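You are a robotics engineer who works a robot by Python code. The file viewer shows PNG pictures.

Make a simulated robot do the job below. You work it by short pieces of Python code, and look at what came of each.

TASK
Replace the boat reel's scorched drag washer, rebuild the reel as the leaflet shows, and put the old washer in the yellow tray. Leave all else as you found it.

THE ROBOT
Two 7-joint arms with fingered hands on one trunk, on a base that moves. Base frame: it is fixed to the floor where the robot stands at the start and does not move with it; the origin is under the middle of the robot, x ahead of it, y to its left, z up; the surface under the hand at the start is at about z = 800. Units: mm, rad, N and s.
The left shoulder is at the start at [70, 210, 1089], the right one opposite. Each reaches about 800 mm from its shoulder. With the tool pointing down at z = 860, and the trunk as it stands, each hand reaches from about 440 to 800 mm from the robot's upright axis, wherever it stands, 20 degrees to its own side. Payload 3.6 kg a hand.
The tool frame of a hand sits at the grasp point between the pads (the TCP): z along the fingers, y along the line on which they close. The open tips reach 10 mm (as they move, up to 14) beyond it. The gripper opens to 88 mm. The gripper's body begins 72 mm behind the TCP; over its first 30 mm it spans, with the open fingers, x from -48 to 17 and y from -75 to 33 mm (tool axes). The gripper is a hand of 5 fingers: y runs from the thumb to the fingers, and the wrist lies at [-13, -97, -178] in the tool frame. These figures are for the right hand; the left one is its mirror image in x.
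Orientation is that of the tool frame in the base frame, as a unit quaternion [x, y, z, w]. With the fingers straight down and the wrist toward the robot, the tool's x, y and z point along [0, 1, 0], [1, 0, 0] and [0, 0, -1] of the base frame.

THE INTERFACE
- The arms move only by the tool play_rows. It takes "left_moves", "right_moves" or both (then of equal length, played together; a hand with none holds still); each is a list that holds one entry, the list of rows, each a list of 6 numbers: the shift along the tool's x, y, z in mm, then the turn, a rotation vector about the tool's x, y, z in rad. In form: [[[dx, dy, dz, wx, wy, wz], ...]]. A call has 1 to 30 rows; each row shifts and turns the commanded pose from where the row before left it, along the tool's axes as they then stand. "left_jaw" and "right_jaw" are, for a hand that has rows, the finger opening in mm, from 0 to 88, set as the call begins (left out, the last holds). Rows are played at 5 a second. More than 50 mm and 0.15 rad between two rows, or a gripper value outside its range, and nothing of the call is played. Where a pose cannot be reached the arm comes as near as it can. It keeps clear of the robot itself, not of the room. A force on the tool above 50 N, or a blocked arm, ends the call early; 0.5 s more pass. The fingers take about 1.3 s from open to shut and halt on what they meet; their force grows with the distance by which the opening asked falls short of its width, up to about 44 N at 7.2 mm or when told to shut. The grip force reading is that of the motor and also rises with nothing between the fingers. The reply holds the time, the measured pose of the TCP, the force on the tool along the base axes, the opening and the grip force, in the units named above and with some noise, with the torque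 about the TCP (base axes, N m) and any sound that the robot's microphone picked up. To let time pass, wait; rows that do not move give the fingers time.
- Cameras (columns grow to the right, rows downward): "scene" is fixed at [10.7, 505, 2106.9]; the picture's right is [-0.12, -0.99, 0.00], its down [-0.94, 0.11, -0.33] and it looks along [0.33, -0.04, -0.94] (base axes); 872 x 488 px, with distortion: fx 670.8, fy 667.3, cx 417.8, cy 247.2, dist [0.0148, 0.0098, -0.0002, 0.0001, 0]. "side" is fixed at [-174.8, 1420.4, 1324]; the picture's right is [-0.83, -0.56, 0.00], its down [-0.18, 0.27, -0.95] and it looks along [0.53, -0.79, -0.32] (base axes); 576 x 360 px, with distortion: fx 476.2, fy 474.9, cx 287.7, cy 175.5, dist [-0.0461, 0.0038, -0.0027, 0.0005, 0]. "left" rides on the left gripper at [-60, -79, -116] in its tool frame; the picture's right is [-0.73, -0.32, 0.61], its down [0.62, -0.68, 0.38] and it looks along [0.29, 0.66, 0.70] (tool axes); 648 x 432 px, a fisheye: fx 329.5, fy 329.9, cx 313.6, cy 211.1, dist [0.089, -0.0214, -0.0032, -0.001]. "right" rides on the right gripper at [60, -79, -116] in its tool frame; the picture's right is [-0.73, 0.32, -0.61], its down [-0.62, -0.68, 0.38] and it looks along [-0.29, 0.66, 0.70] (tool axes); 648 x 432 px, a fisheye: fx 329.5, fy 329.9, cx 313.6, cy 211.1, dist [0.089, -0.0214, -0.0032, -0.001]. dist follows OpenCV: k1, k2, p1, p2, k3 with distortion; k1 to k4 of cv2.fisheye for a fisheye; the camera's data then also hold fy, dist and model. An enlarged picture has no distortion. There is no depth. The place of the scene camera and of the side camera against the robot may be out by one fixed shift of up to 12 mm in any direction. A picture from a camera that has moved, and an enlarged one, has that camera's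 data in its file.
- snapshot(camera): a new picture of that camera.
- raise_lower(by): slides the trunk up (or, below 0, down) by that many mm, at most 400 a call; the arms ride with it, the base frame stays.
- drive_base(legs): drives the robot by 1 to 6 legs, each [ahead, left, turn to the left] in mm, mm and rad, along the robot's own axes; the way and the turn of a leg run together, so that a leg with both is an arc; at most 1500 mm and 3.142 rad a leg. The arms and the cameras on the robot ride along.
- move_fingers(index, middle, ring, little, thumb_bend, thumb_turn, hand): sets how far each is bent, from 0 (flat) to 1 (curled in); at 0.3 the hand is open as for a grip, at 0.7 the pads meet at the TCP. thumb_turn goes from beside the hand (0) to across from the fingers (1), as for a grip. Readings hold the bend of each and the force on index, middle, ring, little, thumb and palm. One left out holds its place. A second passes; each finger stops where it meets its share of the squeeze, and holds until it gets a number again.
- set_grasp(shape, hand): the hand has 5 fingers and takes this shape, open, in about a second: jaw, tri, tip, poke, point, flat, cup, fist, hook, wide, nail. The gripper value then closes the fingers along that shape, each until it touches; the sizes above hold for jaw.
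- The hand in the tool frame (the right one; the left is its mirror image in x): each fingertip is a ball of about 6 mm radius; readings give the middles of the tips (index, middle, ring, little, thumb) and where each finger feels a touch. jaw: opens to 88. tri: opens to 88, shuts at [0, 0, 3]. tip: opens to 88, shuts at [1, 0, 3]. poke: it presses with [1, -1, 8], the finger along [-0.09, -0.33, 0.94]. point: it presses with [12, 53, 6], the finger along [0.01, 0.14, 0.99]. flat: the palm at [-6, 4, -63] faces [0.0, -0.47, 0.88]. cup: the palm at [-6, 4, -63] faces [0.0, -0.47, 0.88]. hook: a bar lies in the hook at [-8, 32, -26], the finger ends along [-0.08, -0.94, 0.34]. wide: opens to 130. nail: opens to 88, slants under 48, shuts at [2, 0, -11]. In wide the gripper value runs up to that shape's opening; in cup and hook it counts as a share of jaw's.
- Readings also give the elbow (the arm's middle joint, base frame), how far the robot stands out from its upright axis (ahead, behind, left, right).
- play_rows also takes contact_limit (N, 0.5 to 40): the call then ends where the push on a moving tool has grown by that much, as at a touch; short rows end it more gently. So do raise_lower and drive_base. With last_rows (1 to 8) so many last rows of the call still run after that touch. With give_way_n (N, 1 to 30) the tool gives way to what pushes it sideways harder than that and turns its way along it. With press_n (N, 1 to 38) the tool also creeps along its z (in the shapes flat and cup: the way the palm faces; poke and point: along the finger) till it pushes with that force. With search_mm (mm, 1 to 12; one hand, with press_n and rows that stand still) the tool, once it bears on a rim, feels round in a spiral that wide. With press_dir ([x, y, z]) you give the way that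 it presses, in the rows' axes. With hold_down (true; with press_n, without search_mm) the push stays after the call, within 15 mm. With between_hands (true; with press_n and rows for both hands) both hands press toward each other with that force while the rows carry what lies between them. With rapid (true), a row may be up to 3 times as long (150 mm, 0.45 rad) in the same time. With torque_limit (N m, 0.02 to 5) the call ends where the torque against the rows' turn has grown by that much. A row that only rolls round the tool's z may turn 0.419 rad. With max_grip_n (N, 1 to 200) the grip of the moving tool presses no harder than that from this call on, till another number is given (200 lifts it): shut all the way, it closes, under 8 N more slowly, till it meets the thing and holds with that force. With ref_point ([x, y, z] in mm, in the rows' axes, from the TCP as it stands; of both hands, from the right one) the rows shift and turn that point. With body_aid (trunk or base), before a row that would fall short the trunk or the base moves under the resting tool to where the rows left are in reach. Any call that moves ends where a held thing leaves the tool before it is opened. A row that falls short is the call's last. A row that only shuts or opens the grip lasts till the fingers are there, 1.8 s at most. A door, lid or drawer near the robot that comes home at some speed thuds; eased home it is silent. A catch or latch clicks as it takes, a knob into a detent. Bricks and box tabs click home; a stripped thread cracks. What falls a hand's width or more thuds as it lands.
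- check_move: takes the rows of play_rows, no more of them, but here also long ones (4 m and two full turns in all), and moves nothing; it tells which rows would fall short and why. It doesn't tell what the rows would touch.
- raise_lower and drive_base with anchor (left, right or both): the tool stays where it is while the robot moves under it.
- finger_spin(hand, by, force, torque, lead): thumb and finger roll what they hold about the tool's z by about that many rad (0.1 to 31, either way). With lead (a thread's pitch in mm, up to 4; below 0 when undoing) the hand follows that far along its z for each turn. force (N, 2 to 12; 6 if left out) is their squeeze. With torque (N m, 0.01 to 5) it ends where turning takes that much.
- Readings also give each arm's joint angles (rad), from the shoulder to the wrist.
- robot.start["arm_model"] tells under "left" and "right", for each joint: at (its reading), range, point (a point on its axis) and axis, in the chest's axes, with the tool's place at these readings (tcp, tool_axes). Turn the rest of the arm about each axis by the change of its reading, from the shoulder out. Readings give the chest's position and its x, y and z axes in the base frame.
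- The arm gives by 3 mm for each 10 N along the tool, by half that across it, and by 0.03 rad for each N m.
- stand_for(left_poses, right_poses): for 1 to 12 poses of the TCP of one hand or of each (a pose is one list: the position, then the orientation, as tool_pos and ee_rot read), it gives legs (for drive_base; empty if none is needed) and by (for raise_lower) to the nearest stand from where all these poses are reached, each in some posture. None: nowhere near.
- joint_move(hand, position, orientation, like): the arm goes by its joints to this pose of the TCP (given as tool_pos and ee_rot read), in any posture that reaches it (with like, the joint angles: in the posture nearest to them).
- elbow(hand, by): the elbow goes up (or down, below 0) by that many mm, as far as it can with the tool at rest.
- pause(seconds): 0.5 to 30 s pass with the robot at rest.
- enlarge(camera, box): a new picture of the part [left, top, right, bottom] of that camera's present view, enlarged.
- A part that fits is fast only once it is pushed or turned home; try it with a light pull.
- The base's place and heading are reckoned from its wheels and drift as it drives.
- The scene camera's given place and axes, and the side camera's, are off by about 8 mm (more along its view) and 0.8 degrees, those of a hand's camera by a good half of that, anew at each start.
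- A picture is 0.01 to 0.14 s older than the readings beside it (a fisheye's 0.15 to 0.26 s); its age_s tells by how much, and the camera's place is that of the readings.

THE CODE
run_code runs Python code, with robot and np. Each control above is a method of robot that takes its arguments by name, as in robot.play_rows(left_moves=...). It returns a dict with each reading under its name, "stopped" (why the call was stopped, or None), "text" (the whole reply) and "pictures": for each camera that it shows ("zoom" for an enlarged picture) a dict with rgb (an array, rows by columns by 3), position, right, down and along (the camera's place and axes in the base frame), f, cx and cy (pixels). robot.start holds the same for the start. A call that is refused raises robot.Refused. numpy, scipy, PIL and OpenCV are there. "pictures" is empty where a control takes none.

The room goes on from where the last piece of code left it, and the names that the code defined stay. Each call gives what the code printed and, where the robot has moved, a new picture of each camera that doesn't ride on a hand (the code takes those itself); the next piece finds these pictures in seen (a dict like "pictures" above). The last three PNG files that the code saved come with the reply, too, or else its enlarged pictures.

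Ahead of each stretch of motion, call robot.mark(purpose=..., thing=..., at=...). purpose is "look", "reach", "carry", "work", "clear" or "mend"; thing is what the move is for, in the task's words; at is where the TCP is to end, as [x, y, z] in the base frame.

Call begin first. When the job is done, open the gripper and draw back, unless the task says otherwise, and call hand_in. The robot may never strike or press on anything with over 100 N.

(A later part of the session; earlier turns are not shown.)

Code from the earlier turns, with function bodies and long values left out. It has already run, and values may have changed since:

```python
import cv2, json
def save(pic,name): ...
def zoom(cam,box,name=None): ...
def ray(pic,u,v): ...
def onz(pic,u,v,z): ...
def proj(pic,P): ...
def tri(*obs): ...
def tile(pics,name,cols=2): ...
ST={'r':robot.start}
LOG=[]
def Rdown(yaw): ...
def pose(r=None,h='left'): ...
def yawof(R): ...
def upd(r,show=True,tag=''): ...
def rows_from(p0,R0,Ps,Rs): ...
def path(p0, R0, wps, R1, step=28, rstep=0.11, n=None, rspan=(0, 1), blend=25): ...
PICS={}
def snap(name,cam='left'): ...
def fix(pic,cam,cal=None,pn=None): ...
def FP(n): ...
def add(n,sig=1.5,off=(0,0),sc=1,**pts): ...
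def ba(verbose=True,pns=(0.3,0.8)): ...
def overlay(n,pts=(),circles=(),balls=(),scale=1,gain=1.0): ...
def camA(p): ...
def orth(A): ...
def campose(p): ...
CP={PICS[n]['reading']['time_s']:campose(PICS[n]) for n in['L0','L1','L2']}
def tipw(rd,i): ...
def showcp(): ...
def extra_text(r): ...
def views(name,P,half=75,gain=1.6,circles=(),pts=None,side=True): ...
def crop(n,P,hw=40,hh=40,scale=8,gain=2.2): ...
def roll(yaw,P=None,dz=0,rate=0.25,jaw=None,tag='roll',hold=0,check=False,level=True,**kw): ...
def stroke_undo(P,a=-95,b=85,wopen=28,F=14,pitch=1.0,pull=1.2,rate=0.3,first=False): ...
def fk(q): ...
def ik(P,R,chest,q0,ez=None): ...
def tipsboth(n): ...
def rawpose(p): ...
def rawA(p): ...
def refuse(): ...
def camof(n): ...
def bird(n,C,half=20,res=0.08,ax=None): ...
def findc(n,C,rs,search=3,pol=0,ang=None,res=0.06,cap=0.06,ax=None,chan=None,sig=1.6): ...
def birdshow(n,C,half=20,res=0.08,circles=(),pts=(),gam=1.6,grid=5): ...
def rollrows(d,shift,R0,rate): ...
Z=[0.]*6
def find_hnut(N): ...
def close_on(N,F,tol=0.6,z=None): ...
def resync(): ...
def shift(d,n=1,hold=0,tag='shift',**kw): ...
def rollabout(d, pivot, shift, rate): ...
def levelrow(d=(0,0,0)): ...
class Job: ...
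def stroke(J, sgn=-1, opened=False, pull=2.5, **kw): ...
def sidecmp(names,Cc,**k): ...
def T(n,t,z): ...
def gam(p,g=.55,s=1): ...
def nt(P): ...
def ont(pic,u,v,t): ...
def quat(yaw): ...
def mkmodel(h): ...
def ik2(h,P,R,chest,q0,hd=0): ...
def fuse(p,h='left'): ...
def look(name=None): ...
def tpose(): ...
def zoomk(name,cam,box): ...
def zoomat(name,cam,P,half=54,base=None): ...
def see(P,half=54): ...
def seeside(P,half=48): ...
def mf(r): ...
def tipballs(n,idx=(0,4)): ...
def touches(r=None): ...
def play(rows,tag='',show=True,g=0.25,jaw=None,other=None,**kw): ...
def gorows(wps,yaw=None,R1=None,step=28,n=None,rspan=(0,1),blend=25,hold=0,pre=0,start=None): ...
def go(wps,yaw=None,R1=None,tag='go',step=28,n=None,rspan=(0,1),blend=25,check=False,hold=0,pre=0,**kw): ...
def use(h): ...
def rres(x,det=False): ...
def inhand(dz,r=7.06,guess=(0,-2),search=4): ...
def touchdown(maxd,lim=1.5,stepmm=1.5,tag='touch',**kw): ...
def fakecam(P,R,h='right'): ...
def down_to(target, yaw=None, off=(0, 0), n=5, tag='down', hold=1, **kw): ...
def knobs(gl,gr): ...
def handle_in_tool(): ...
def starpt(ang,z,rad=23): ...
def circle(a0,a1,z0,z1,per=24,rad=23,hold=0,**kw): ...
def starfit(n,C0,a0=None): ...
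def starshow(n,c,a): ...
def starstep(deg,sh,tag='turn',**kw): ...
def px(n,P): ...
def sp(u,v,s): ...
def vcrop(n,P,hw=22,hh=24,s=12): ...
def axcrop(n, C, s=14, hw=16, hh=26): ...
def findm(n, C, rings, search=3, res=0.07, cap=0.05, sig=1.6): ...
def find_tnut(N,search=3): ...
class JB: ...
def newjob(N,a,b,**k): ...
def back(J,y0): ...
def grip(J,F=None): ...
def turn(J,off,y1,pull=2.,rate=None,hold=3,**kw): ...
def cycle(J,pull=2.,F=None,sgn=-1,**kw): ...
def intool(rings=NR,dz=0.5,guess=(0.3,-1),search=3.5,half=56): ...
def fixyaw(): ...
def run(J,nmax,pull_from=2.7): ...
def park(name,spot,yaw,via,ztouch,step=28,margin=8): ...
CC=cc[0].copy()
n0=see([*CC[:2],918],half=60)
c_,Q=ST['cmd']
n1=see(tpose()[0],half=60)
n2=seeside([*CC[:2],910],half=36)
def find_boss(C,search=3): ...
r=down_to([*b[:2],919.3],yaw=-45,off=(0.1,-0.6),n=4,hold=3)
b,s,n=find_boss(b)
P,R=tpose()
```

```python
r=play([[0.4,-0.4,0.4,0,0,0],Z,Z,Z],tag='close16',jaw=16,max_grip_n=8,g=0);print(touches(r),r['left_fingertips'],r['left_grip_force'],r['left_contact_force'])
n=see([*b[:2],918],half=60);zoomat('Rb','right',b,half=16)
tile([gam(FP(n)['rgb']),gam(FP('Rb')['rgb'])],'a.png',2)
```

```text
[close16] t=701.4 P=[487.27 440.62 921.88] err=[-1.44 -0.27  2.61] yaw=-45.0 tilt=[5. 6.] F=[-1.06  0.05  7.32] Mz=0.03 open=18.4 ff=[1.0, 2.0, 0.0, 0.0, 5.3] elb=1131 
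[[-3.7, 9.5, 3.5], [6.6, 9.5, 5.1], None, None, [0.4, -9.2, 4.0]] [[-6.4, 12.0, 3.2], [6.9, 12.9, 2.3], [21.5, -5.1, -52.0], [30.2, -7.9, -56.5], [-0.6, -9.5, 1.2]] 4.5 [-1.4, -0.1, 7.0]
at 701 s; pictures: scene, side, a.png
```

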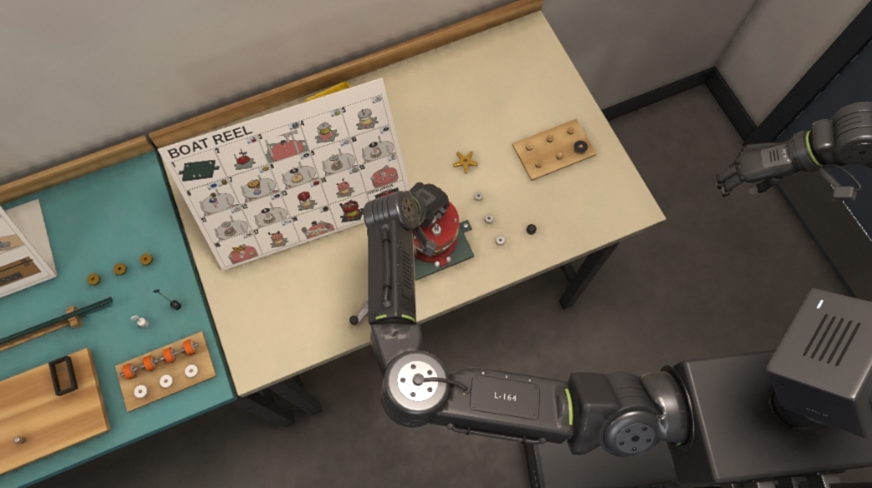

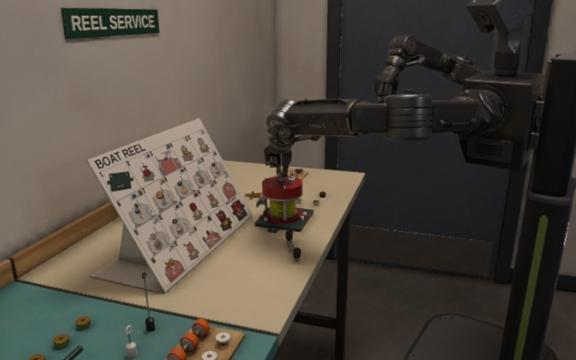

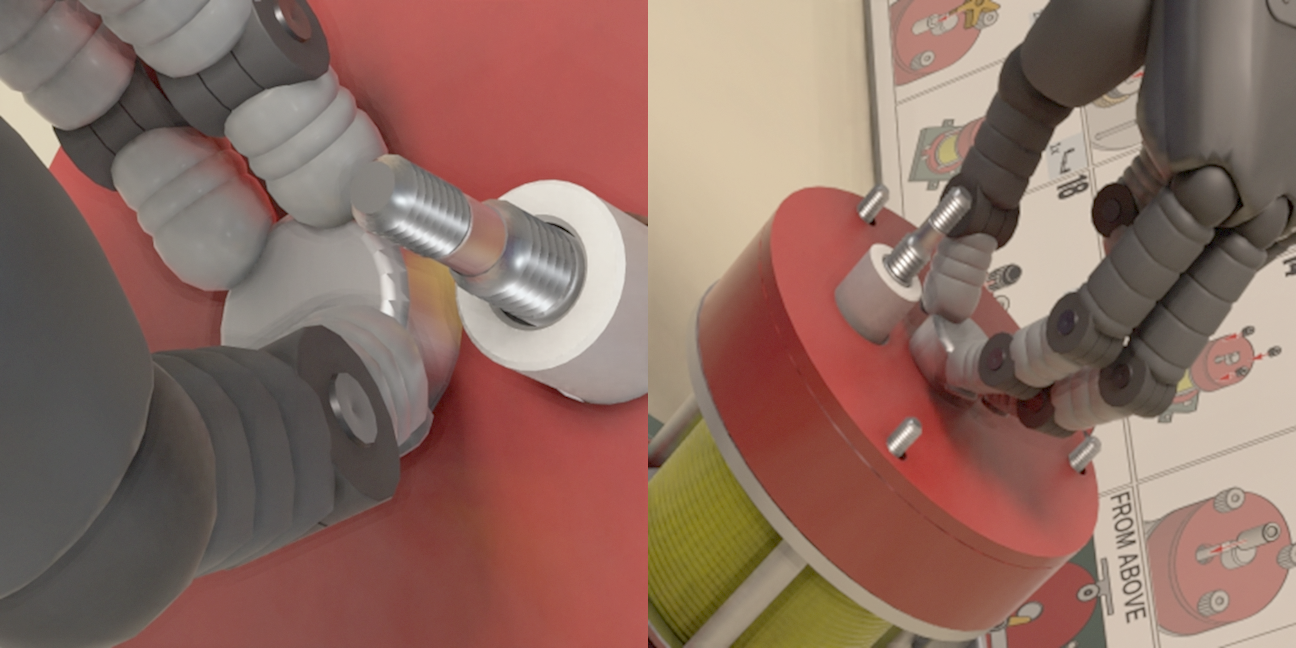

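```python
P,R=tpose();balls=[(P+R@np.array(r['left_fingertips'][i]),6) for i in (0,1,4)]
B0=np.array([487.3,441.5])
circ=[([*B0,918.3],9.1),([*B0,916.3],11),([*B0,910.3],11)]
n2=seeside([*B0,918],half=16)
q=FP('Rb');u,v=proj(q,[*B0,920])[0]
imR=gam(overlay('Rb',circles=circ,balls=balls,scale=3.5));u=int(u*3.5);v=int(v*3.5)
imR0=gam(overlay('Rb',scale=3.5))
tile([imR[v-320:v+320,u-320:u+320],imR0[v-320:v+320,u-320:u+320],gam(overlay(n,circles=circ,balls=balls)),gam(overlay(n2,circles=circ,balls=balls,scale=1.1))],'a.png',2)
```

```text
at 701 s; pictures: a.png
```

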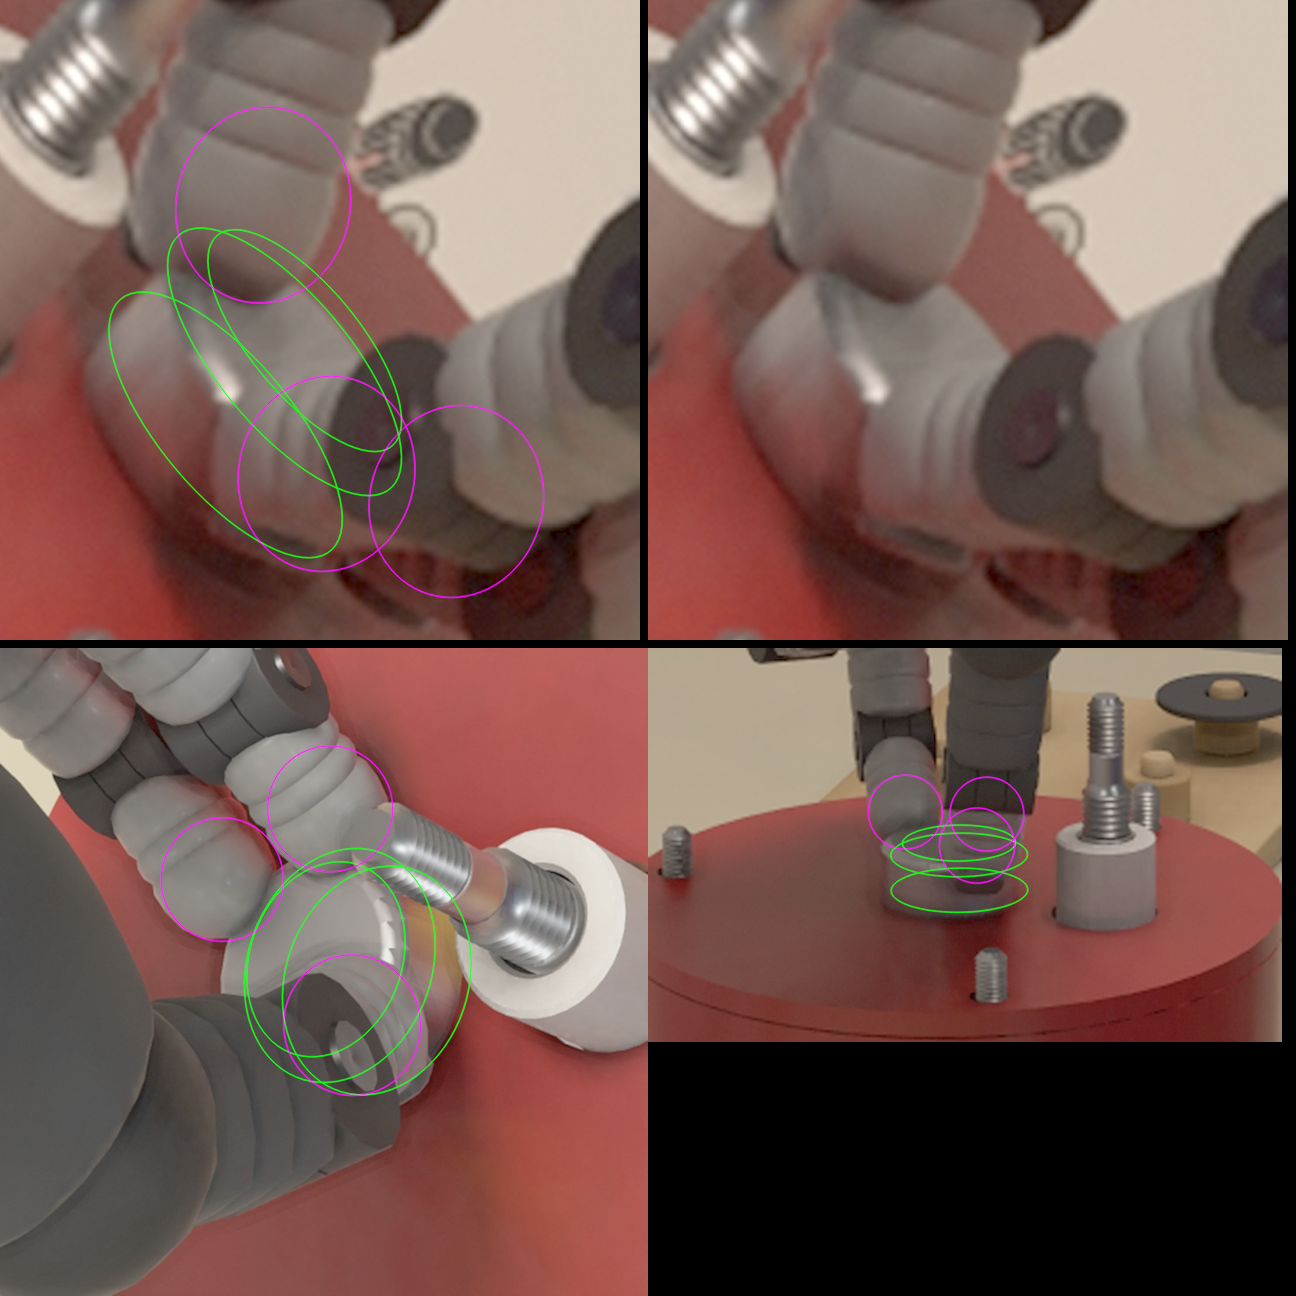

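```python
robot.mark(purpose='mend',thing='red cover',at=[487.,442.,906.])
resync()
r=go([[487.5,441,930],[488,441,940]],yaw=-45,n=3,jaw=34,max_grip_n=25,tag='up')
r=upd(robot.set_grasp(shape='nail',hand='left'),show=False);resync();print(r['left_fingertips'])
r=go([488,441,925],yaw=-45,n=5,pre=2,hold=3,jaw=33,tag='down');print(r['left_fingertips'],r['left_bend'])
P,R=tpose();balls=[(P+R@np.array(r['left_fingertips'][i]),6) for i in (0,1,4)]
n=see(P+[0,0,0],half=70);zoomat('Rb','right',P+[0,0,10],half=22);n2=seeside(P+[0,0,5],half=24)
q=FP('Rb');u,v=proj(q,P+[0,0,12])[0];s_=2.0
imR=gam(overlay('Rb',balls=balls,scale=s_));u=int(u*s_);v=int(v*s_)
tile([imR[max(0,v-324):v+324,max(0,u-324):u+324],gam(overlay(n,balls=balls)),gam(overlay(n2,balls=balls))],'a.png',3)
```

```text
[up] t=702.6 P=[489.17 442.26 936.17] err=[ 1.17  1.26 -3.83] yaw=-45.1 tilt=[-8. -2.] F=[ 0.1  0.4 -1. ] Mz=0.03 open=30.7 ff=[0.0, 0.0, 0.1, 0.1, 0.0] elb=1134 
[[-0.5, 48.8, 1.7], [8.3, -3.5, -35.9], [21.1, -6.2, -46.9], [31.1, -7.1, -51.7], [0.3, -49.3, 1.7]]
[down] t=706.7 P=[487.06 441.25 925.97] err=[-0.94  0.25  0.97] yaw=-45.0 tilt=[1. 6.] F=[-0.22  0.    0.14] Mz=-0.01 open=32.6 ff=[0.0, 0.0, 0.0, 0.0, 0.1] elb=1132 
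[[-1.6, 21.8, -10.4], [8.1, -3.4, -39.9], [21.2, -6.3, -45.9], [31.1, -7.1, -51.7], [-0.8, -22.7, -11.3]] [0.65, 0.93, 0.95, 0.96, 0.45, 1.0]
at 707 s; pictures: scene, side, a.png
```

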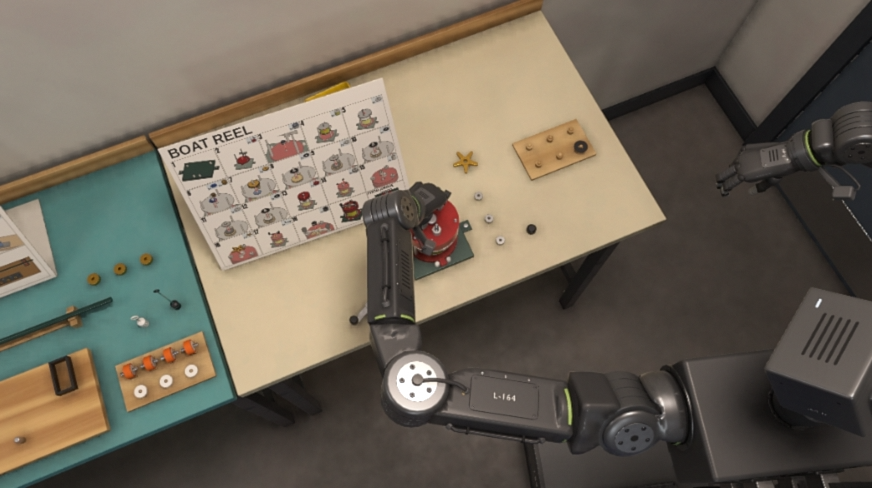

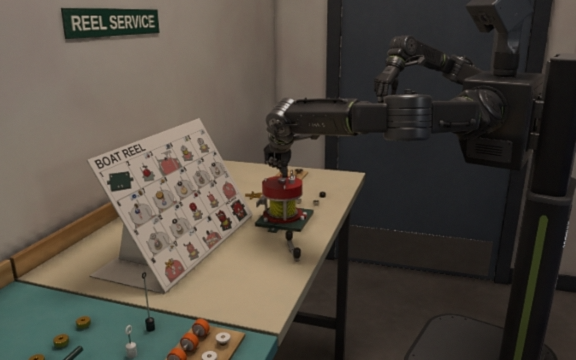

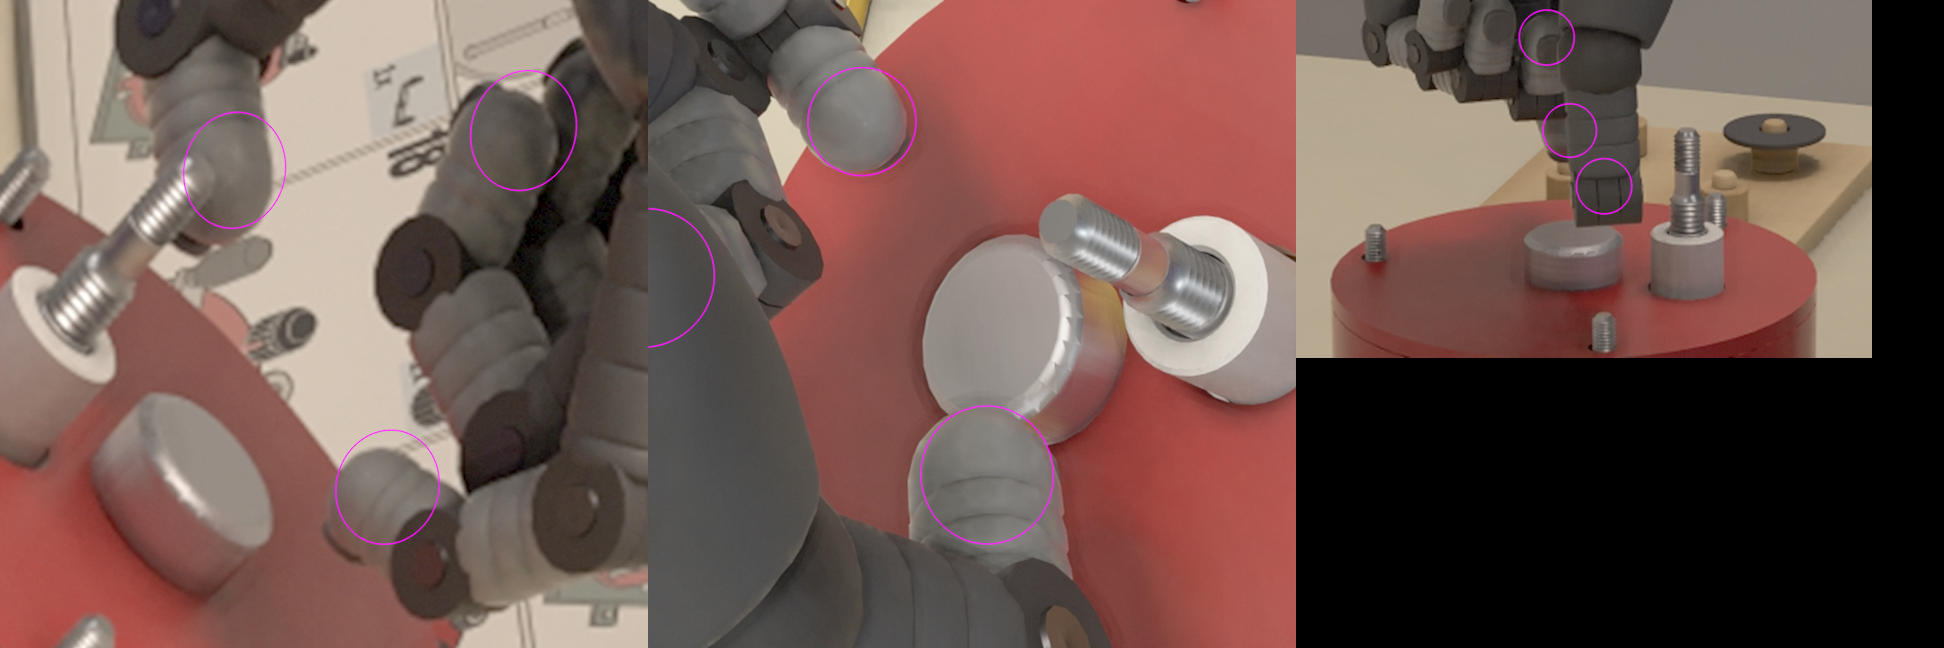

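```python
def find_boss(C,search=3,zt=917.8):
    n=see([*C[:2],zt],half=62);c,s=findm(n,[*C[:2],zt],[(10.8,1,-1.6),(11,.6,-7.5),(9.1,.6,0)],search=search);return c,s,n
b,s,n=find_boss([488,442]);P,R=tpose();print(b,s,R.T@(b-P))
r=down_to([*b[:2],909.5],yaw=-58,off=(-0.8,0),n=5,hold=2)
b,s,n=find_boss(b);P,R=tpose();print(b,s,R.T@(b-P),r['left_fingertips'])
zoomat('Rb','right',b,half=16);n2=seeside(b,half=20)
balls=[(P+R@np.array(r['left_fingertips'][i]),6) for i in (0,4)]
q=FP('Rb');u,v=proj(q,b)[0];s_=2.0;imR=gam(overlay('Rb',scale=s_));u=int(u*s_);v=int(v*s_)
tile([imR[max(0,v-324):v+324,max(0,u-324):u+324],gam(overlay(n,balls=balls,circles=[(b,9.1),(b-[0,0,7.5],11)])),gam(overlay(n2))],'a.png',3)
```

```text
[490.59 440.99 917.8 ] 0.33 [2.27 2.71 8.17]
[down] t=708.2 P=[490.76 441.06 909.37] err=[-1.   -0.21  0.37] yaw=-58.1 tilt=[-3. -1.] F=[-0.08 -0.02 -0.39] Mz=0.02 open=32.6 ff=[0.0, 0.0, 0.0, 0.0, 0.0] elb=1143 
[489.82 441.93 917.8 ] 0.43 [-0.37 -1.24 -8.43] [[-1.6, 21.8, -10.4], [8.1, -3.4, -39.9], [21.2, -6.3, -45.9], [31.1, -7.1, -51.7], [-0.8, -22.7, -11.3]]
at 708 s; pictures: scene, side, a.png
```

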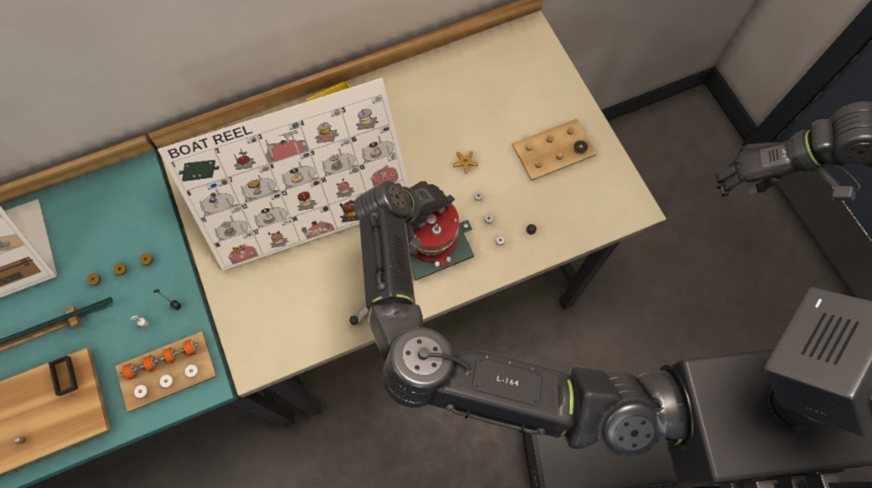

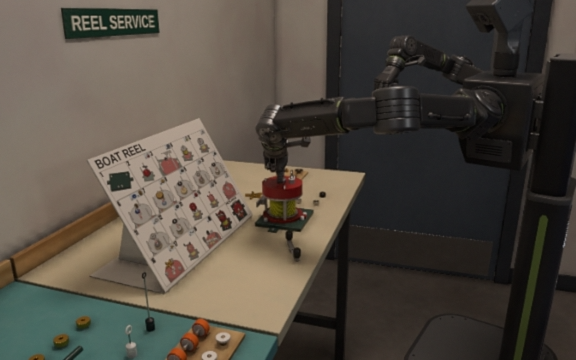

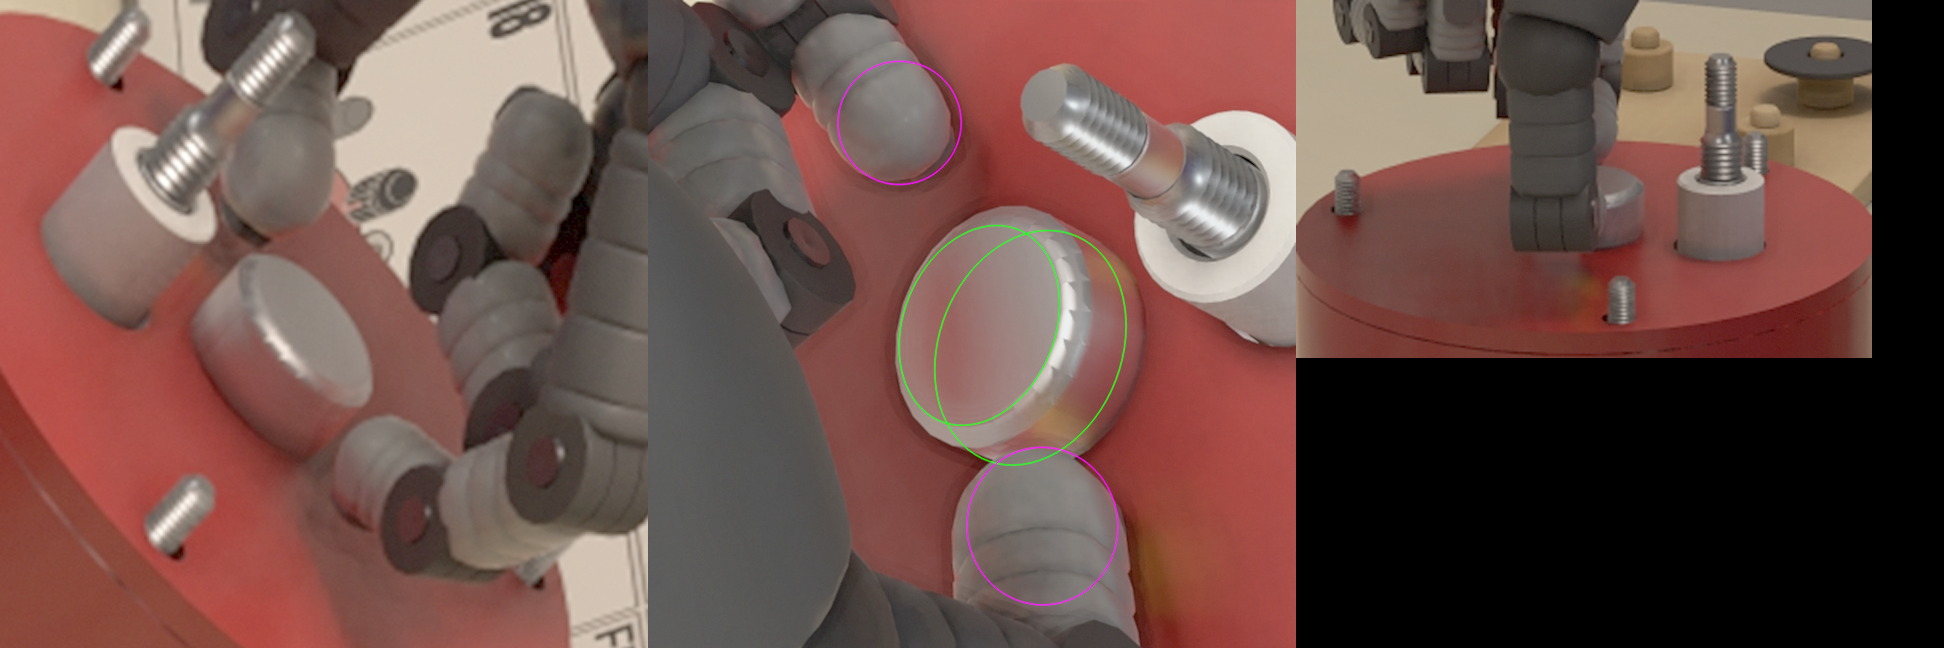

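```python
r=play([[-0.4,-0.8,1.5,0,0,0]]+[Z]*3,tag='press',press_n=3,g=0);print(touches(r),r['left_fingertips'][0],r['left_fingertips'][4],r['text'][-300:])
r=play([Z]*4,tag='close',jaw=0,max_grip_n=7,press_n=3,g=0);print(touches(r),r['left_fingertips'][0],r['left_fingertips'][4],r['left_grip_force'],r['left_contact_force'])
n=see(b,half=62);zoomat('Rb','right',b,half=16);n2=seeside(b,half=20)
def rcrop(name,P,s_=2.0,h=324,**k):
    q=FP(name);u,v=proj(q,P)[0];im=gam(overlay(name,scale=s_,**k));u=int(u*s_);v=int(v*s_);return im[max(0,v-h):v+h,max(0,u-h):u+h]
tile([rcrop('Rb',b),gam(overlay(n)),gam(overlay(n2))],'a.png',3)
```

```text
[press] t=709.4 P=[490.34 442.07 904.61] err=[-0.41  0.38 -2.97] yaw=-58.1 tilt=[-5.  0.] F=[ 0.14 -0.23  0.02] Mz=-0.01 open=32.7 ff=[1.2, 0.0, 0.1, 0.0, 0.0] elb=1141 
[[-4.5, 18.5, -4.9], None, None, None, None] [-1.6, 21.8, -10.4] [-0.8, -22.7, -11.3] eft joints allow a turn about the tool's z of: [0.524, -3.142]
trunk travel left (down, up): [-630.0, 310.0]
robot x, y, heading: [0.0, -0.6, 0.0]
stands out: [546.0, 267.0, 589.0, 494.0]
chest position: [2.4, 0.6, 1093.8]
chest axes: [[1.0, 0.0, -0.0024], [0.0, 1.0, -0.0009], [0.0024, 0.0009, 1.0]]
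[close] t=711.3 P=[490.43 442.09 904.21] err=[ 0.09  0.02 -0.4 ] yaw=-58.1 tilt=[-3. -2.] F=[ 0.57 -0.16  2.13] Mz=0.0 open=17.5 ff=[8.1, 0.1, 0.0, 0.0, 6.5] elb=1139 
[[-2.5, 9.0, -8.2], None, None, None, [-1.3, -11.8, -10.0]] [-2.0, 14.3, -10.8] [-1.7, -17.0, -12.8] 6.9 [0.6, 0.3, 1.6]
at 711 s; pictures: scene, side, a.png
```

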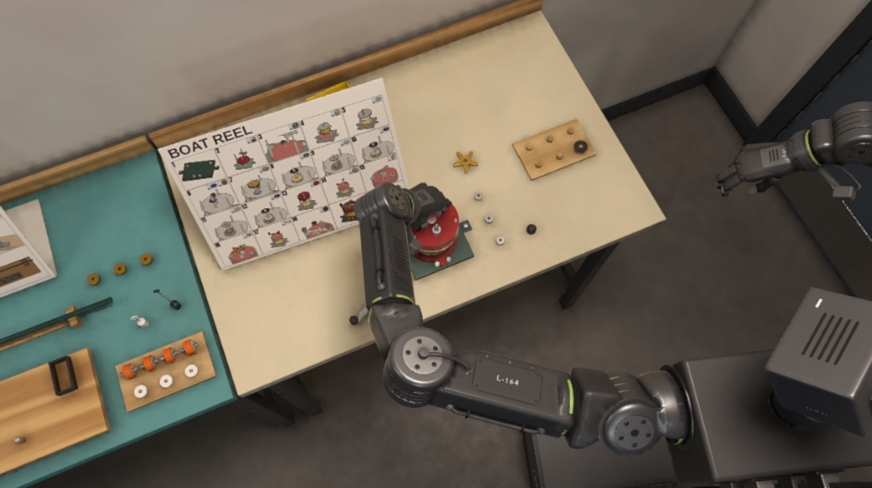

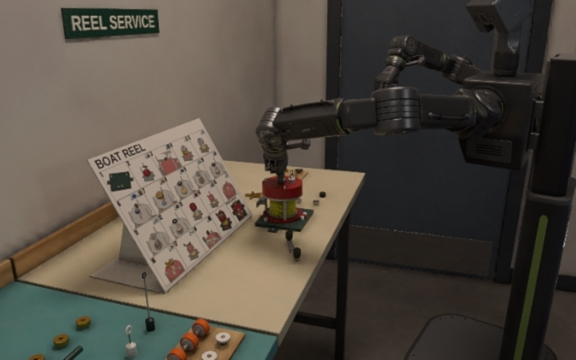

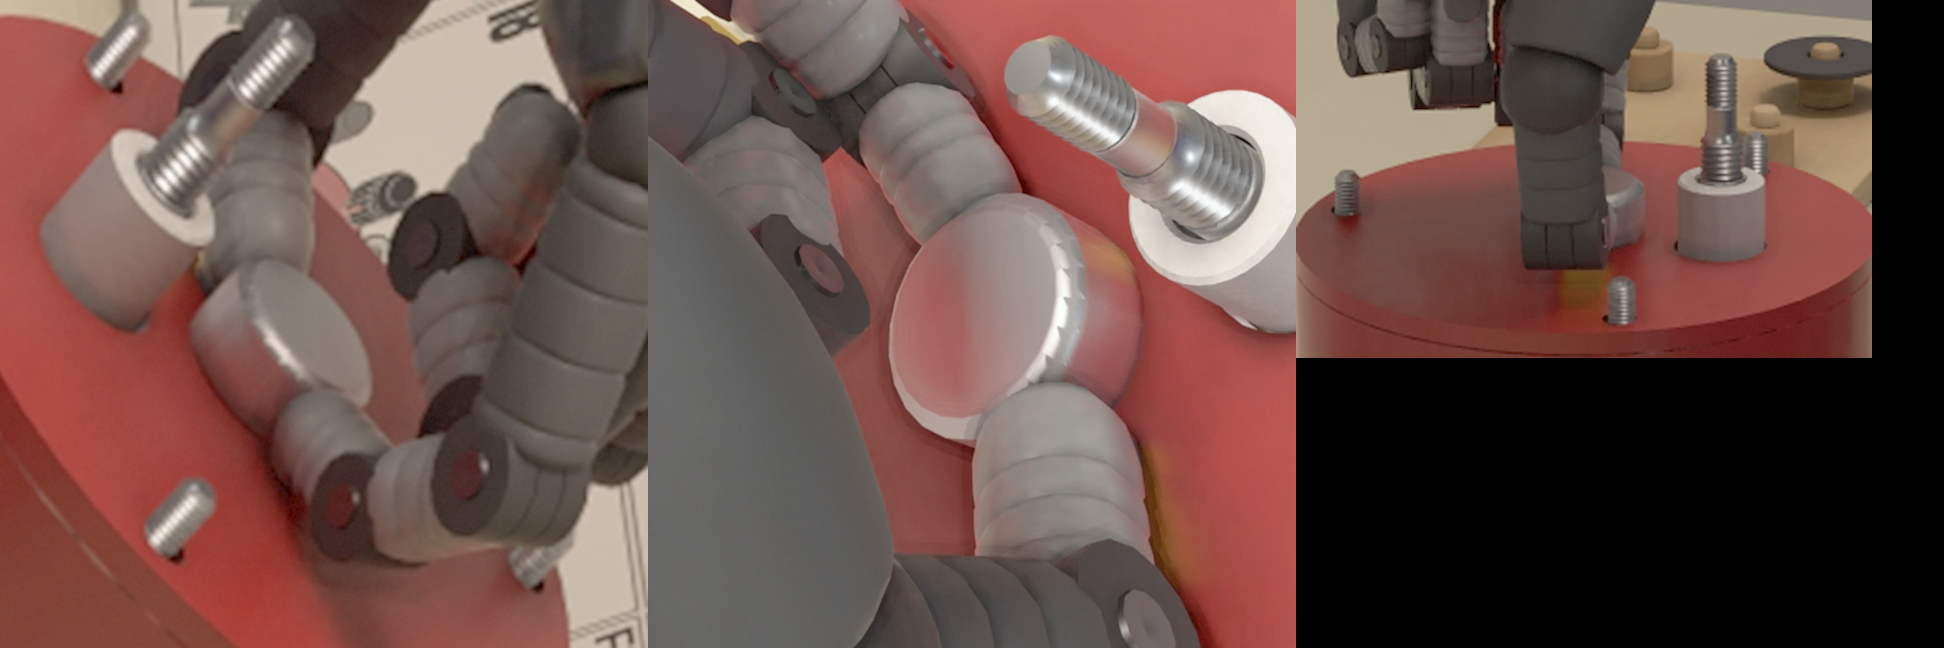

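```python
CG0=dict(P=tpose()[0].copy(),R=tpose()[1].copy(),n=n)
robot.mark(purpose='work',thing='red cover',at=[490.4,442.,965.])
c_,Q=ST['cmd']
r=play([[*map(float,Q.T@np.array([0,0,d])),0,0,0] for d in (1.5,2,2.5,2)]+[Z]*3,tag='lift',g=0);print(touches(r),r['left_fingertips'][0],r['left_fingertips'][4],r['left_moment'])
n=see(b+[0,0,8],half=62);zoomat('Rb','right',b,half=30);n2=seeside(b-[0,0,8],half=36)
tile([gam(FP('Rb')['rgb']),gam(overlay(n)),gam(overlay(n2))],'a.png',3)
```

```text
[lift] t=713.2 P=[490.02 442.3  909.74] err=[-0.4   0.21 -2.47] yaw=-58.0 tilt=[-3. -2.] F=[-0.29 -0.09 -1.33] Mz=-0.01 open=16.7 ff=[5.9, 0.0, 0.1, 0.1, 5.7] elb=1140 
[[-0.4, 9.8, -9.2], None, None, None, [-0.6, -12.0, -9.7]] [-2.7, 14.1, -10.2] [-1.5, -16.3, -10.8] [0.0, 0.0, -0.01]
at 713 s; pictures: scene, side, a.png
```

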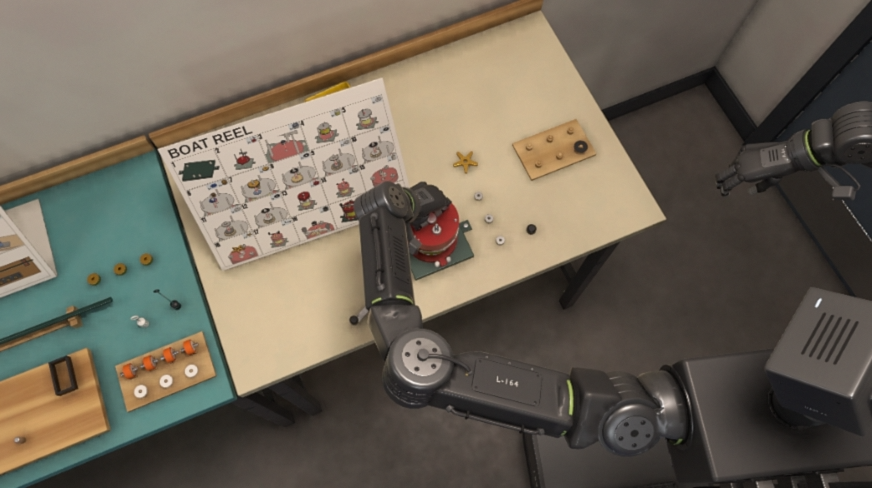

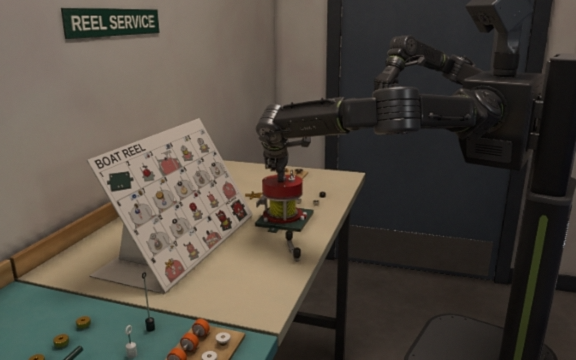

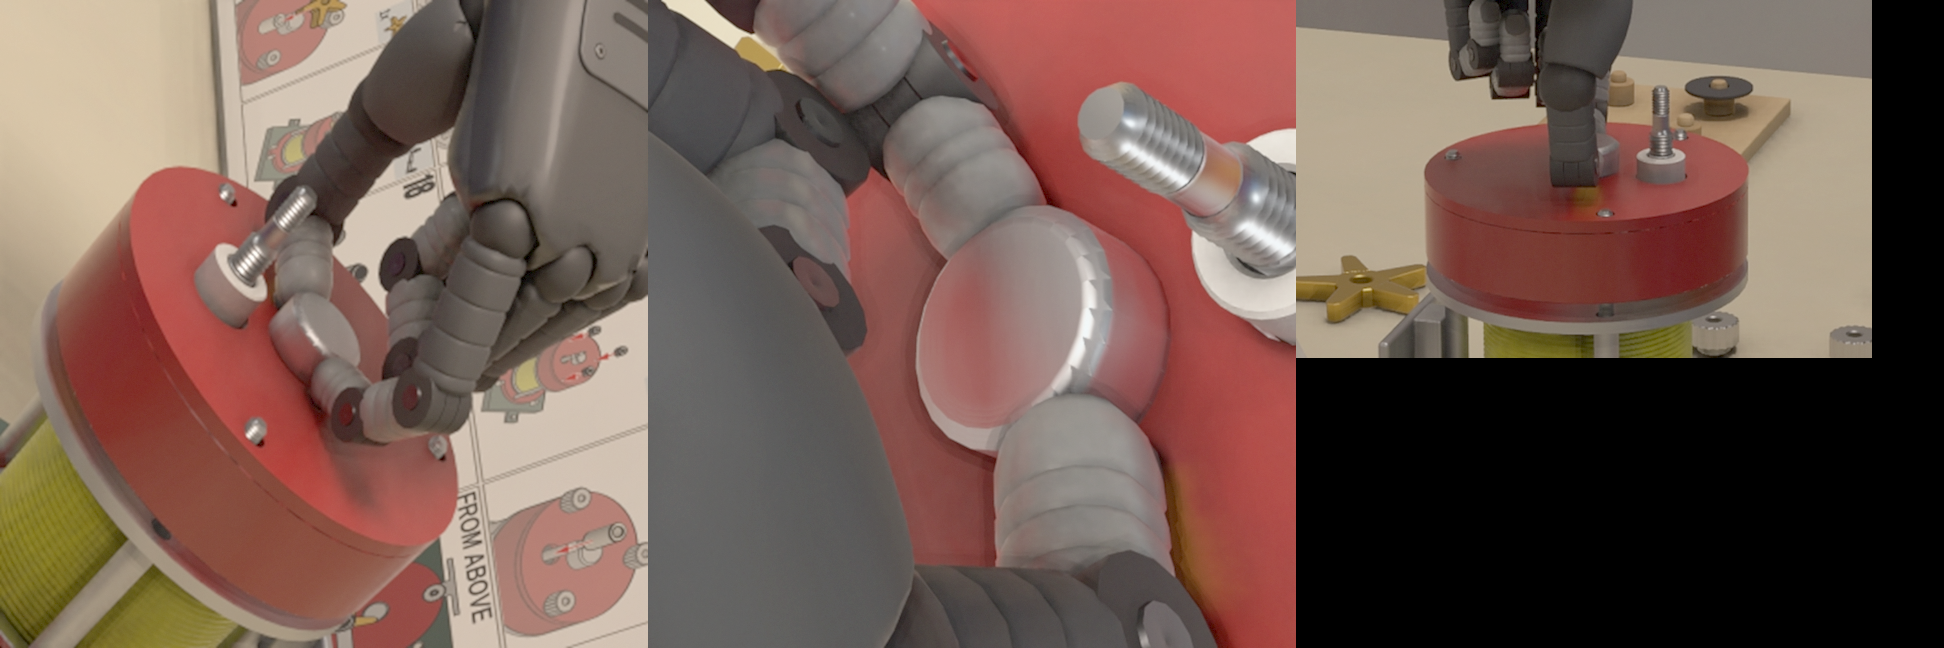

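```python
CG1=dict(P=tpose()[0].copy(),R=tpose()[1].copy(),n=n)
c_,Q=ST['cmd']
r=play([[*map(float,Q.T@np.array([0,0,d])),0,0,0] for d in (2,4,5,6,8,10,12,12,7,3)]+[Z]*2,tag='lift',g=0);print(touches(r),r['left_fingertips'][0],r['left_fingertips'][4],r['left_moment'])
P,R=tpose()
def toolview(n,C=(0,0,-12),half=22,s=14):
    # the same patch of the tool frame in any left picture
    p=PICS[n];P,R=CP[p['reading']['time_s']];q=FP(n);g=P+R@np.array(C,float)
    d=g-q['position'];d/=np.linalg.norm(d);e1=np.cross(d,-R[:,2]);e1/=np.linalg.norm(e1);e2=np.cross(e1,d)
    a,b_=np.meshgrid(np.arange(-half,half,1/s),np.arange(half,-half,-1/s))
    uv=proj(q,g+a.reshape(-1,1)*e1+b_.reshape(-1,1)*e2).astype(np.float32).reshape(*a.shape,2)
    im=gam(cv2.remap(np.asarray(q['rgb']),uv[...,0],uv[...,1],cv2.INTER_CUBIC)).copy();m=half*s
    for k in range(-20,21,5): cv2.line(im,(m-6,m+k*s),(m+6,m+k*s),(0,255,255),1);cv2.line(im,(m+k*s,m-6),(m+k*s,m+6),(0,255,255),1)
    return im
n=see(P+[0,0,12],half=62);zoomat('Rb','right',[490,442,935],half=44);n2=seeside([490,442,935],half=46)
tile([toolview(CG0['n']),toolview(CG1['n']),toolview(n)],'a.png',3)
tile([gam(FP('Rb')['rgb']),gam(overlay(n2,scale=1.6))],'b.png',2)
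```

```text
[lift] t=716.1 P=[491.38 441.67 979.63] err=[ 0.96 -0.42 -1.58] yaw=-58.0 tilt=[-2. -1.] F=[ 0.22 -0.23 -1.34] Mz=0.01 open=16.7 ff=[6.4, 0.0, 0.1, 0.1, 6.2] elb=1157 
[[-0.9, 10.3, -9.2], None, None, None, [-1.1, -12.4, -9.4]] [-2.2, 13.4, -9.6] [-1.5, -16.3, -10.8] [0.01, -0.01, 0.01]
at 716 s; pictures: scene, side, a.png, b.png
```

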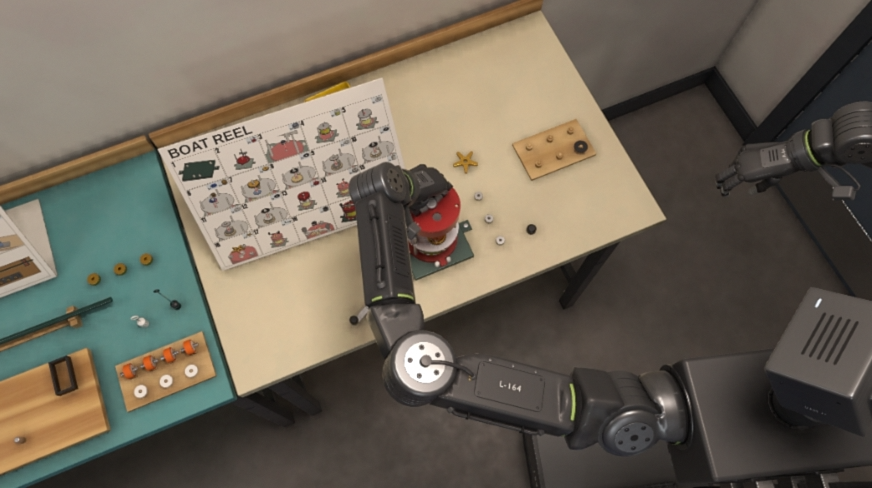

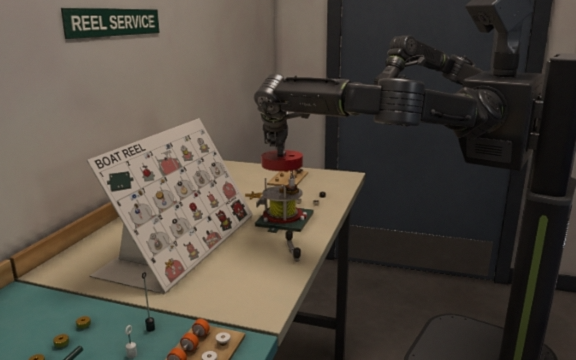

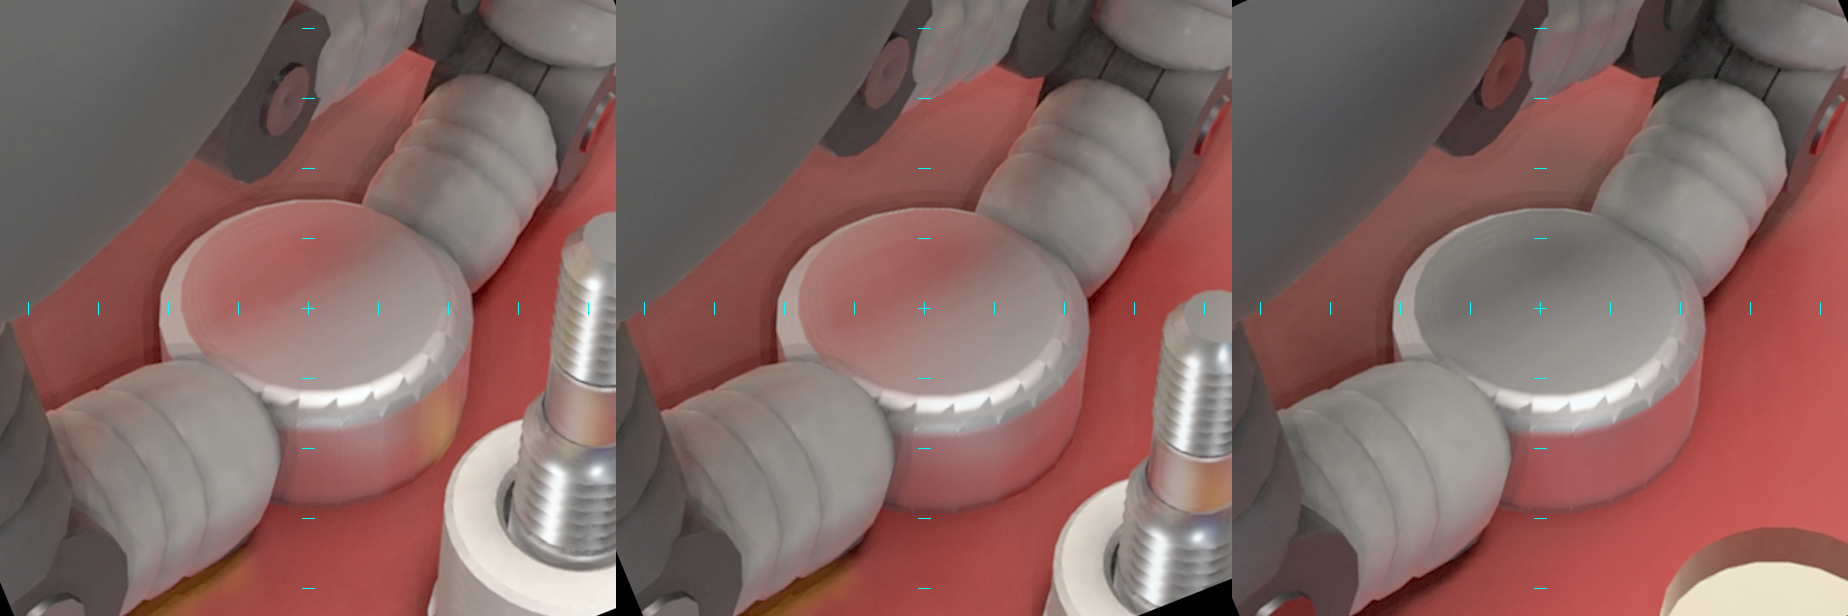

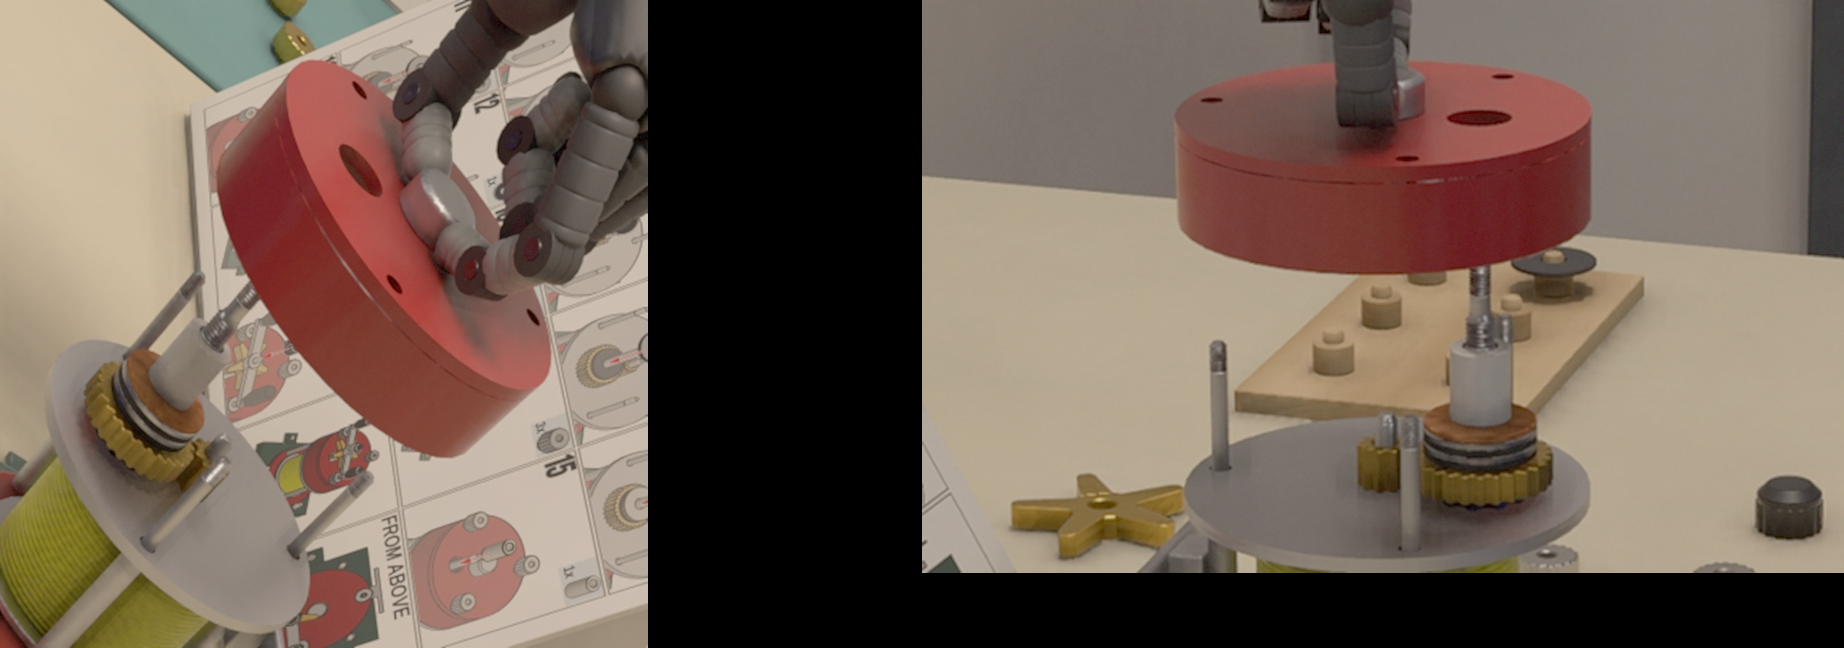

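```python
spot=T(-15,265,0);P=tpose()[0]
wps=[T(0,60,985),T(-10,200,950),[*spot[:2],880],[*spot[:2],832]]
for y in(-58,-40): print(y,go(wps,yaw=y,check=True,step=24))
robot.mark(purpose='carry',thing='red cover',at=[*map(float,spot[:2]),824.])
r=go(wps,yaw=-40,step=22,tag='carry',blend=30)
if not r['stopped']: r=touchdown(tpose()[0][2]-824+4,lim=2,stepmm=1.6)
P,R=tpose();n=see(P+[0,0,6],half=140);n2=seeside(P,half=50)
tile([toolview(n),gam(overlay(n)),gam(overlay(n2))],'a.png',3)
```

```text
-58 left hand would fall short: row 10, 11, 12, 13, 14, 15 (row 10: joint 5, 6 at its end (1 is at the shoulder); short by 24.0 mm and 0.0 rad; no clear posture reaches the last pose from here; it does with the base 71.0 mm ahead and 71.0 to the left; it does with the tool turned by [0.506, -0.122, 0.0] rad about the base axes; with body_aid the robot looks for a place from which the rows are in reach)
-40 left hand would fall short: row 12, 14, 16, 19 (row 12: joint 5, 6 at its end (1 is at the shoulder); short by 12.0 mm and 0.017 rad; no clear posture reaches the last pose from here; it does with the base 71.0 mm ahead and 71.0 to the left; it does with the tool turned by [0.524, 0.052, 0.0] rad about the base axes; with body_aid the robot looks for a place from which the rows are in reach)
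[carry] t=719.9 P=[421.57 633.92 938.92] err=[ 20.16 -59.08 106.92] yaw=-46.9 tilt=[ 5. 10.] F=[-1.   0.2 -2. ] Mz=0.01 open=16.7 ff=[6.9, 0.1, 0.1, 0.0, 6.9] elb=1153 ['left hand out of reach, approached as far as the arm can: row 14 (row 14: joint 5, 6 at its end (1 is at the shoulder); short by 21.0 mm and 0.017 rad)']
Traceback (most recent call last):
  File "code150", line 7, in <module>
    if not r['stopped']: r=touchdown(tpose()[0][2]-824+4,lim=2,stepmm=1.6)
                           ~~~~~~~~~^^^^^^^^^^^^^^^^^^^^^^^^^^^^^^^^^^^^^^
  File "code60", line 3, in touchdown
    n=int(np.ceil(maxd/stepmm));return shift([0,0,-maxd],n=n,tag=tag,contact_limit=lim,**kw)
                                       ~~~~~^^^^^^^^^^^^^^^^^^^^^^^^^^^^^^^^^^^^^^^^^^^^^^^^
  File "code37", line 26, in shift
    R=ST['cmd'][1];return play([[*map(float,R.T@np.array(d,float)/n),0.,0.,0.]]*n+[Z]*hold,tag=tag,**kw)
                          ~~~~^^^^^^^^^^^^^^^^^^^^^^^^^^^^^^^^^^^^^^^^^^^^^^^^^^^^^^^^^^^^^^^^^^^^^^^^^^
  File "code49", line 49, in play
    r=upd(robot.play_rows(**{h+'_moves':[rows]},**kw),tag=tag,show=False)
          ~~~~~~~~~~~~~~~^^^^^^^^^^^^^^^^^^^^^^^^^^^^
Refused: the rows must be a list of 1 to 30 entries
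at 720 s; pictures: scene, side
```

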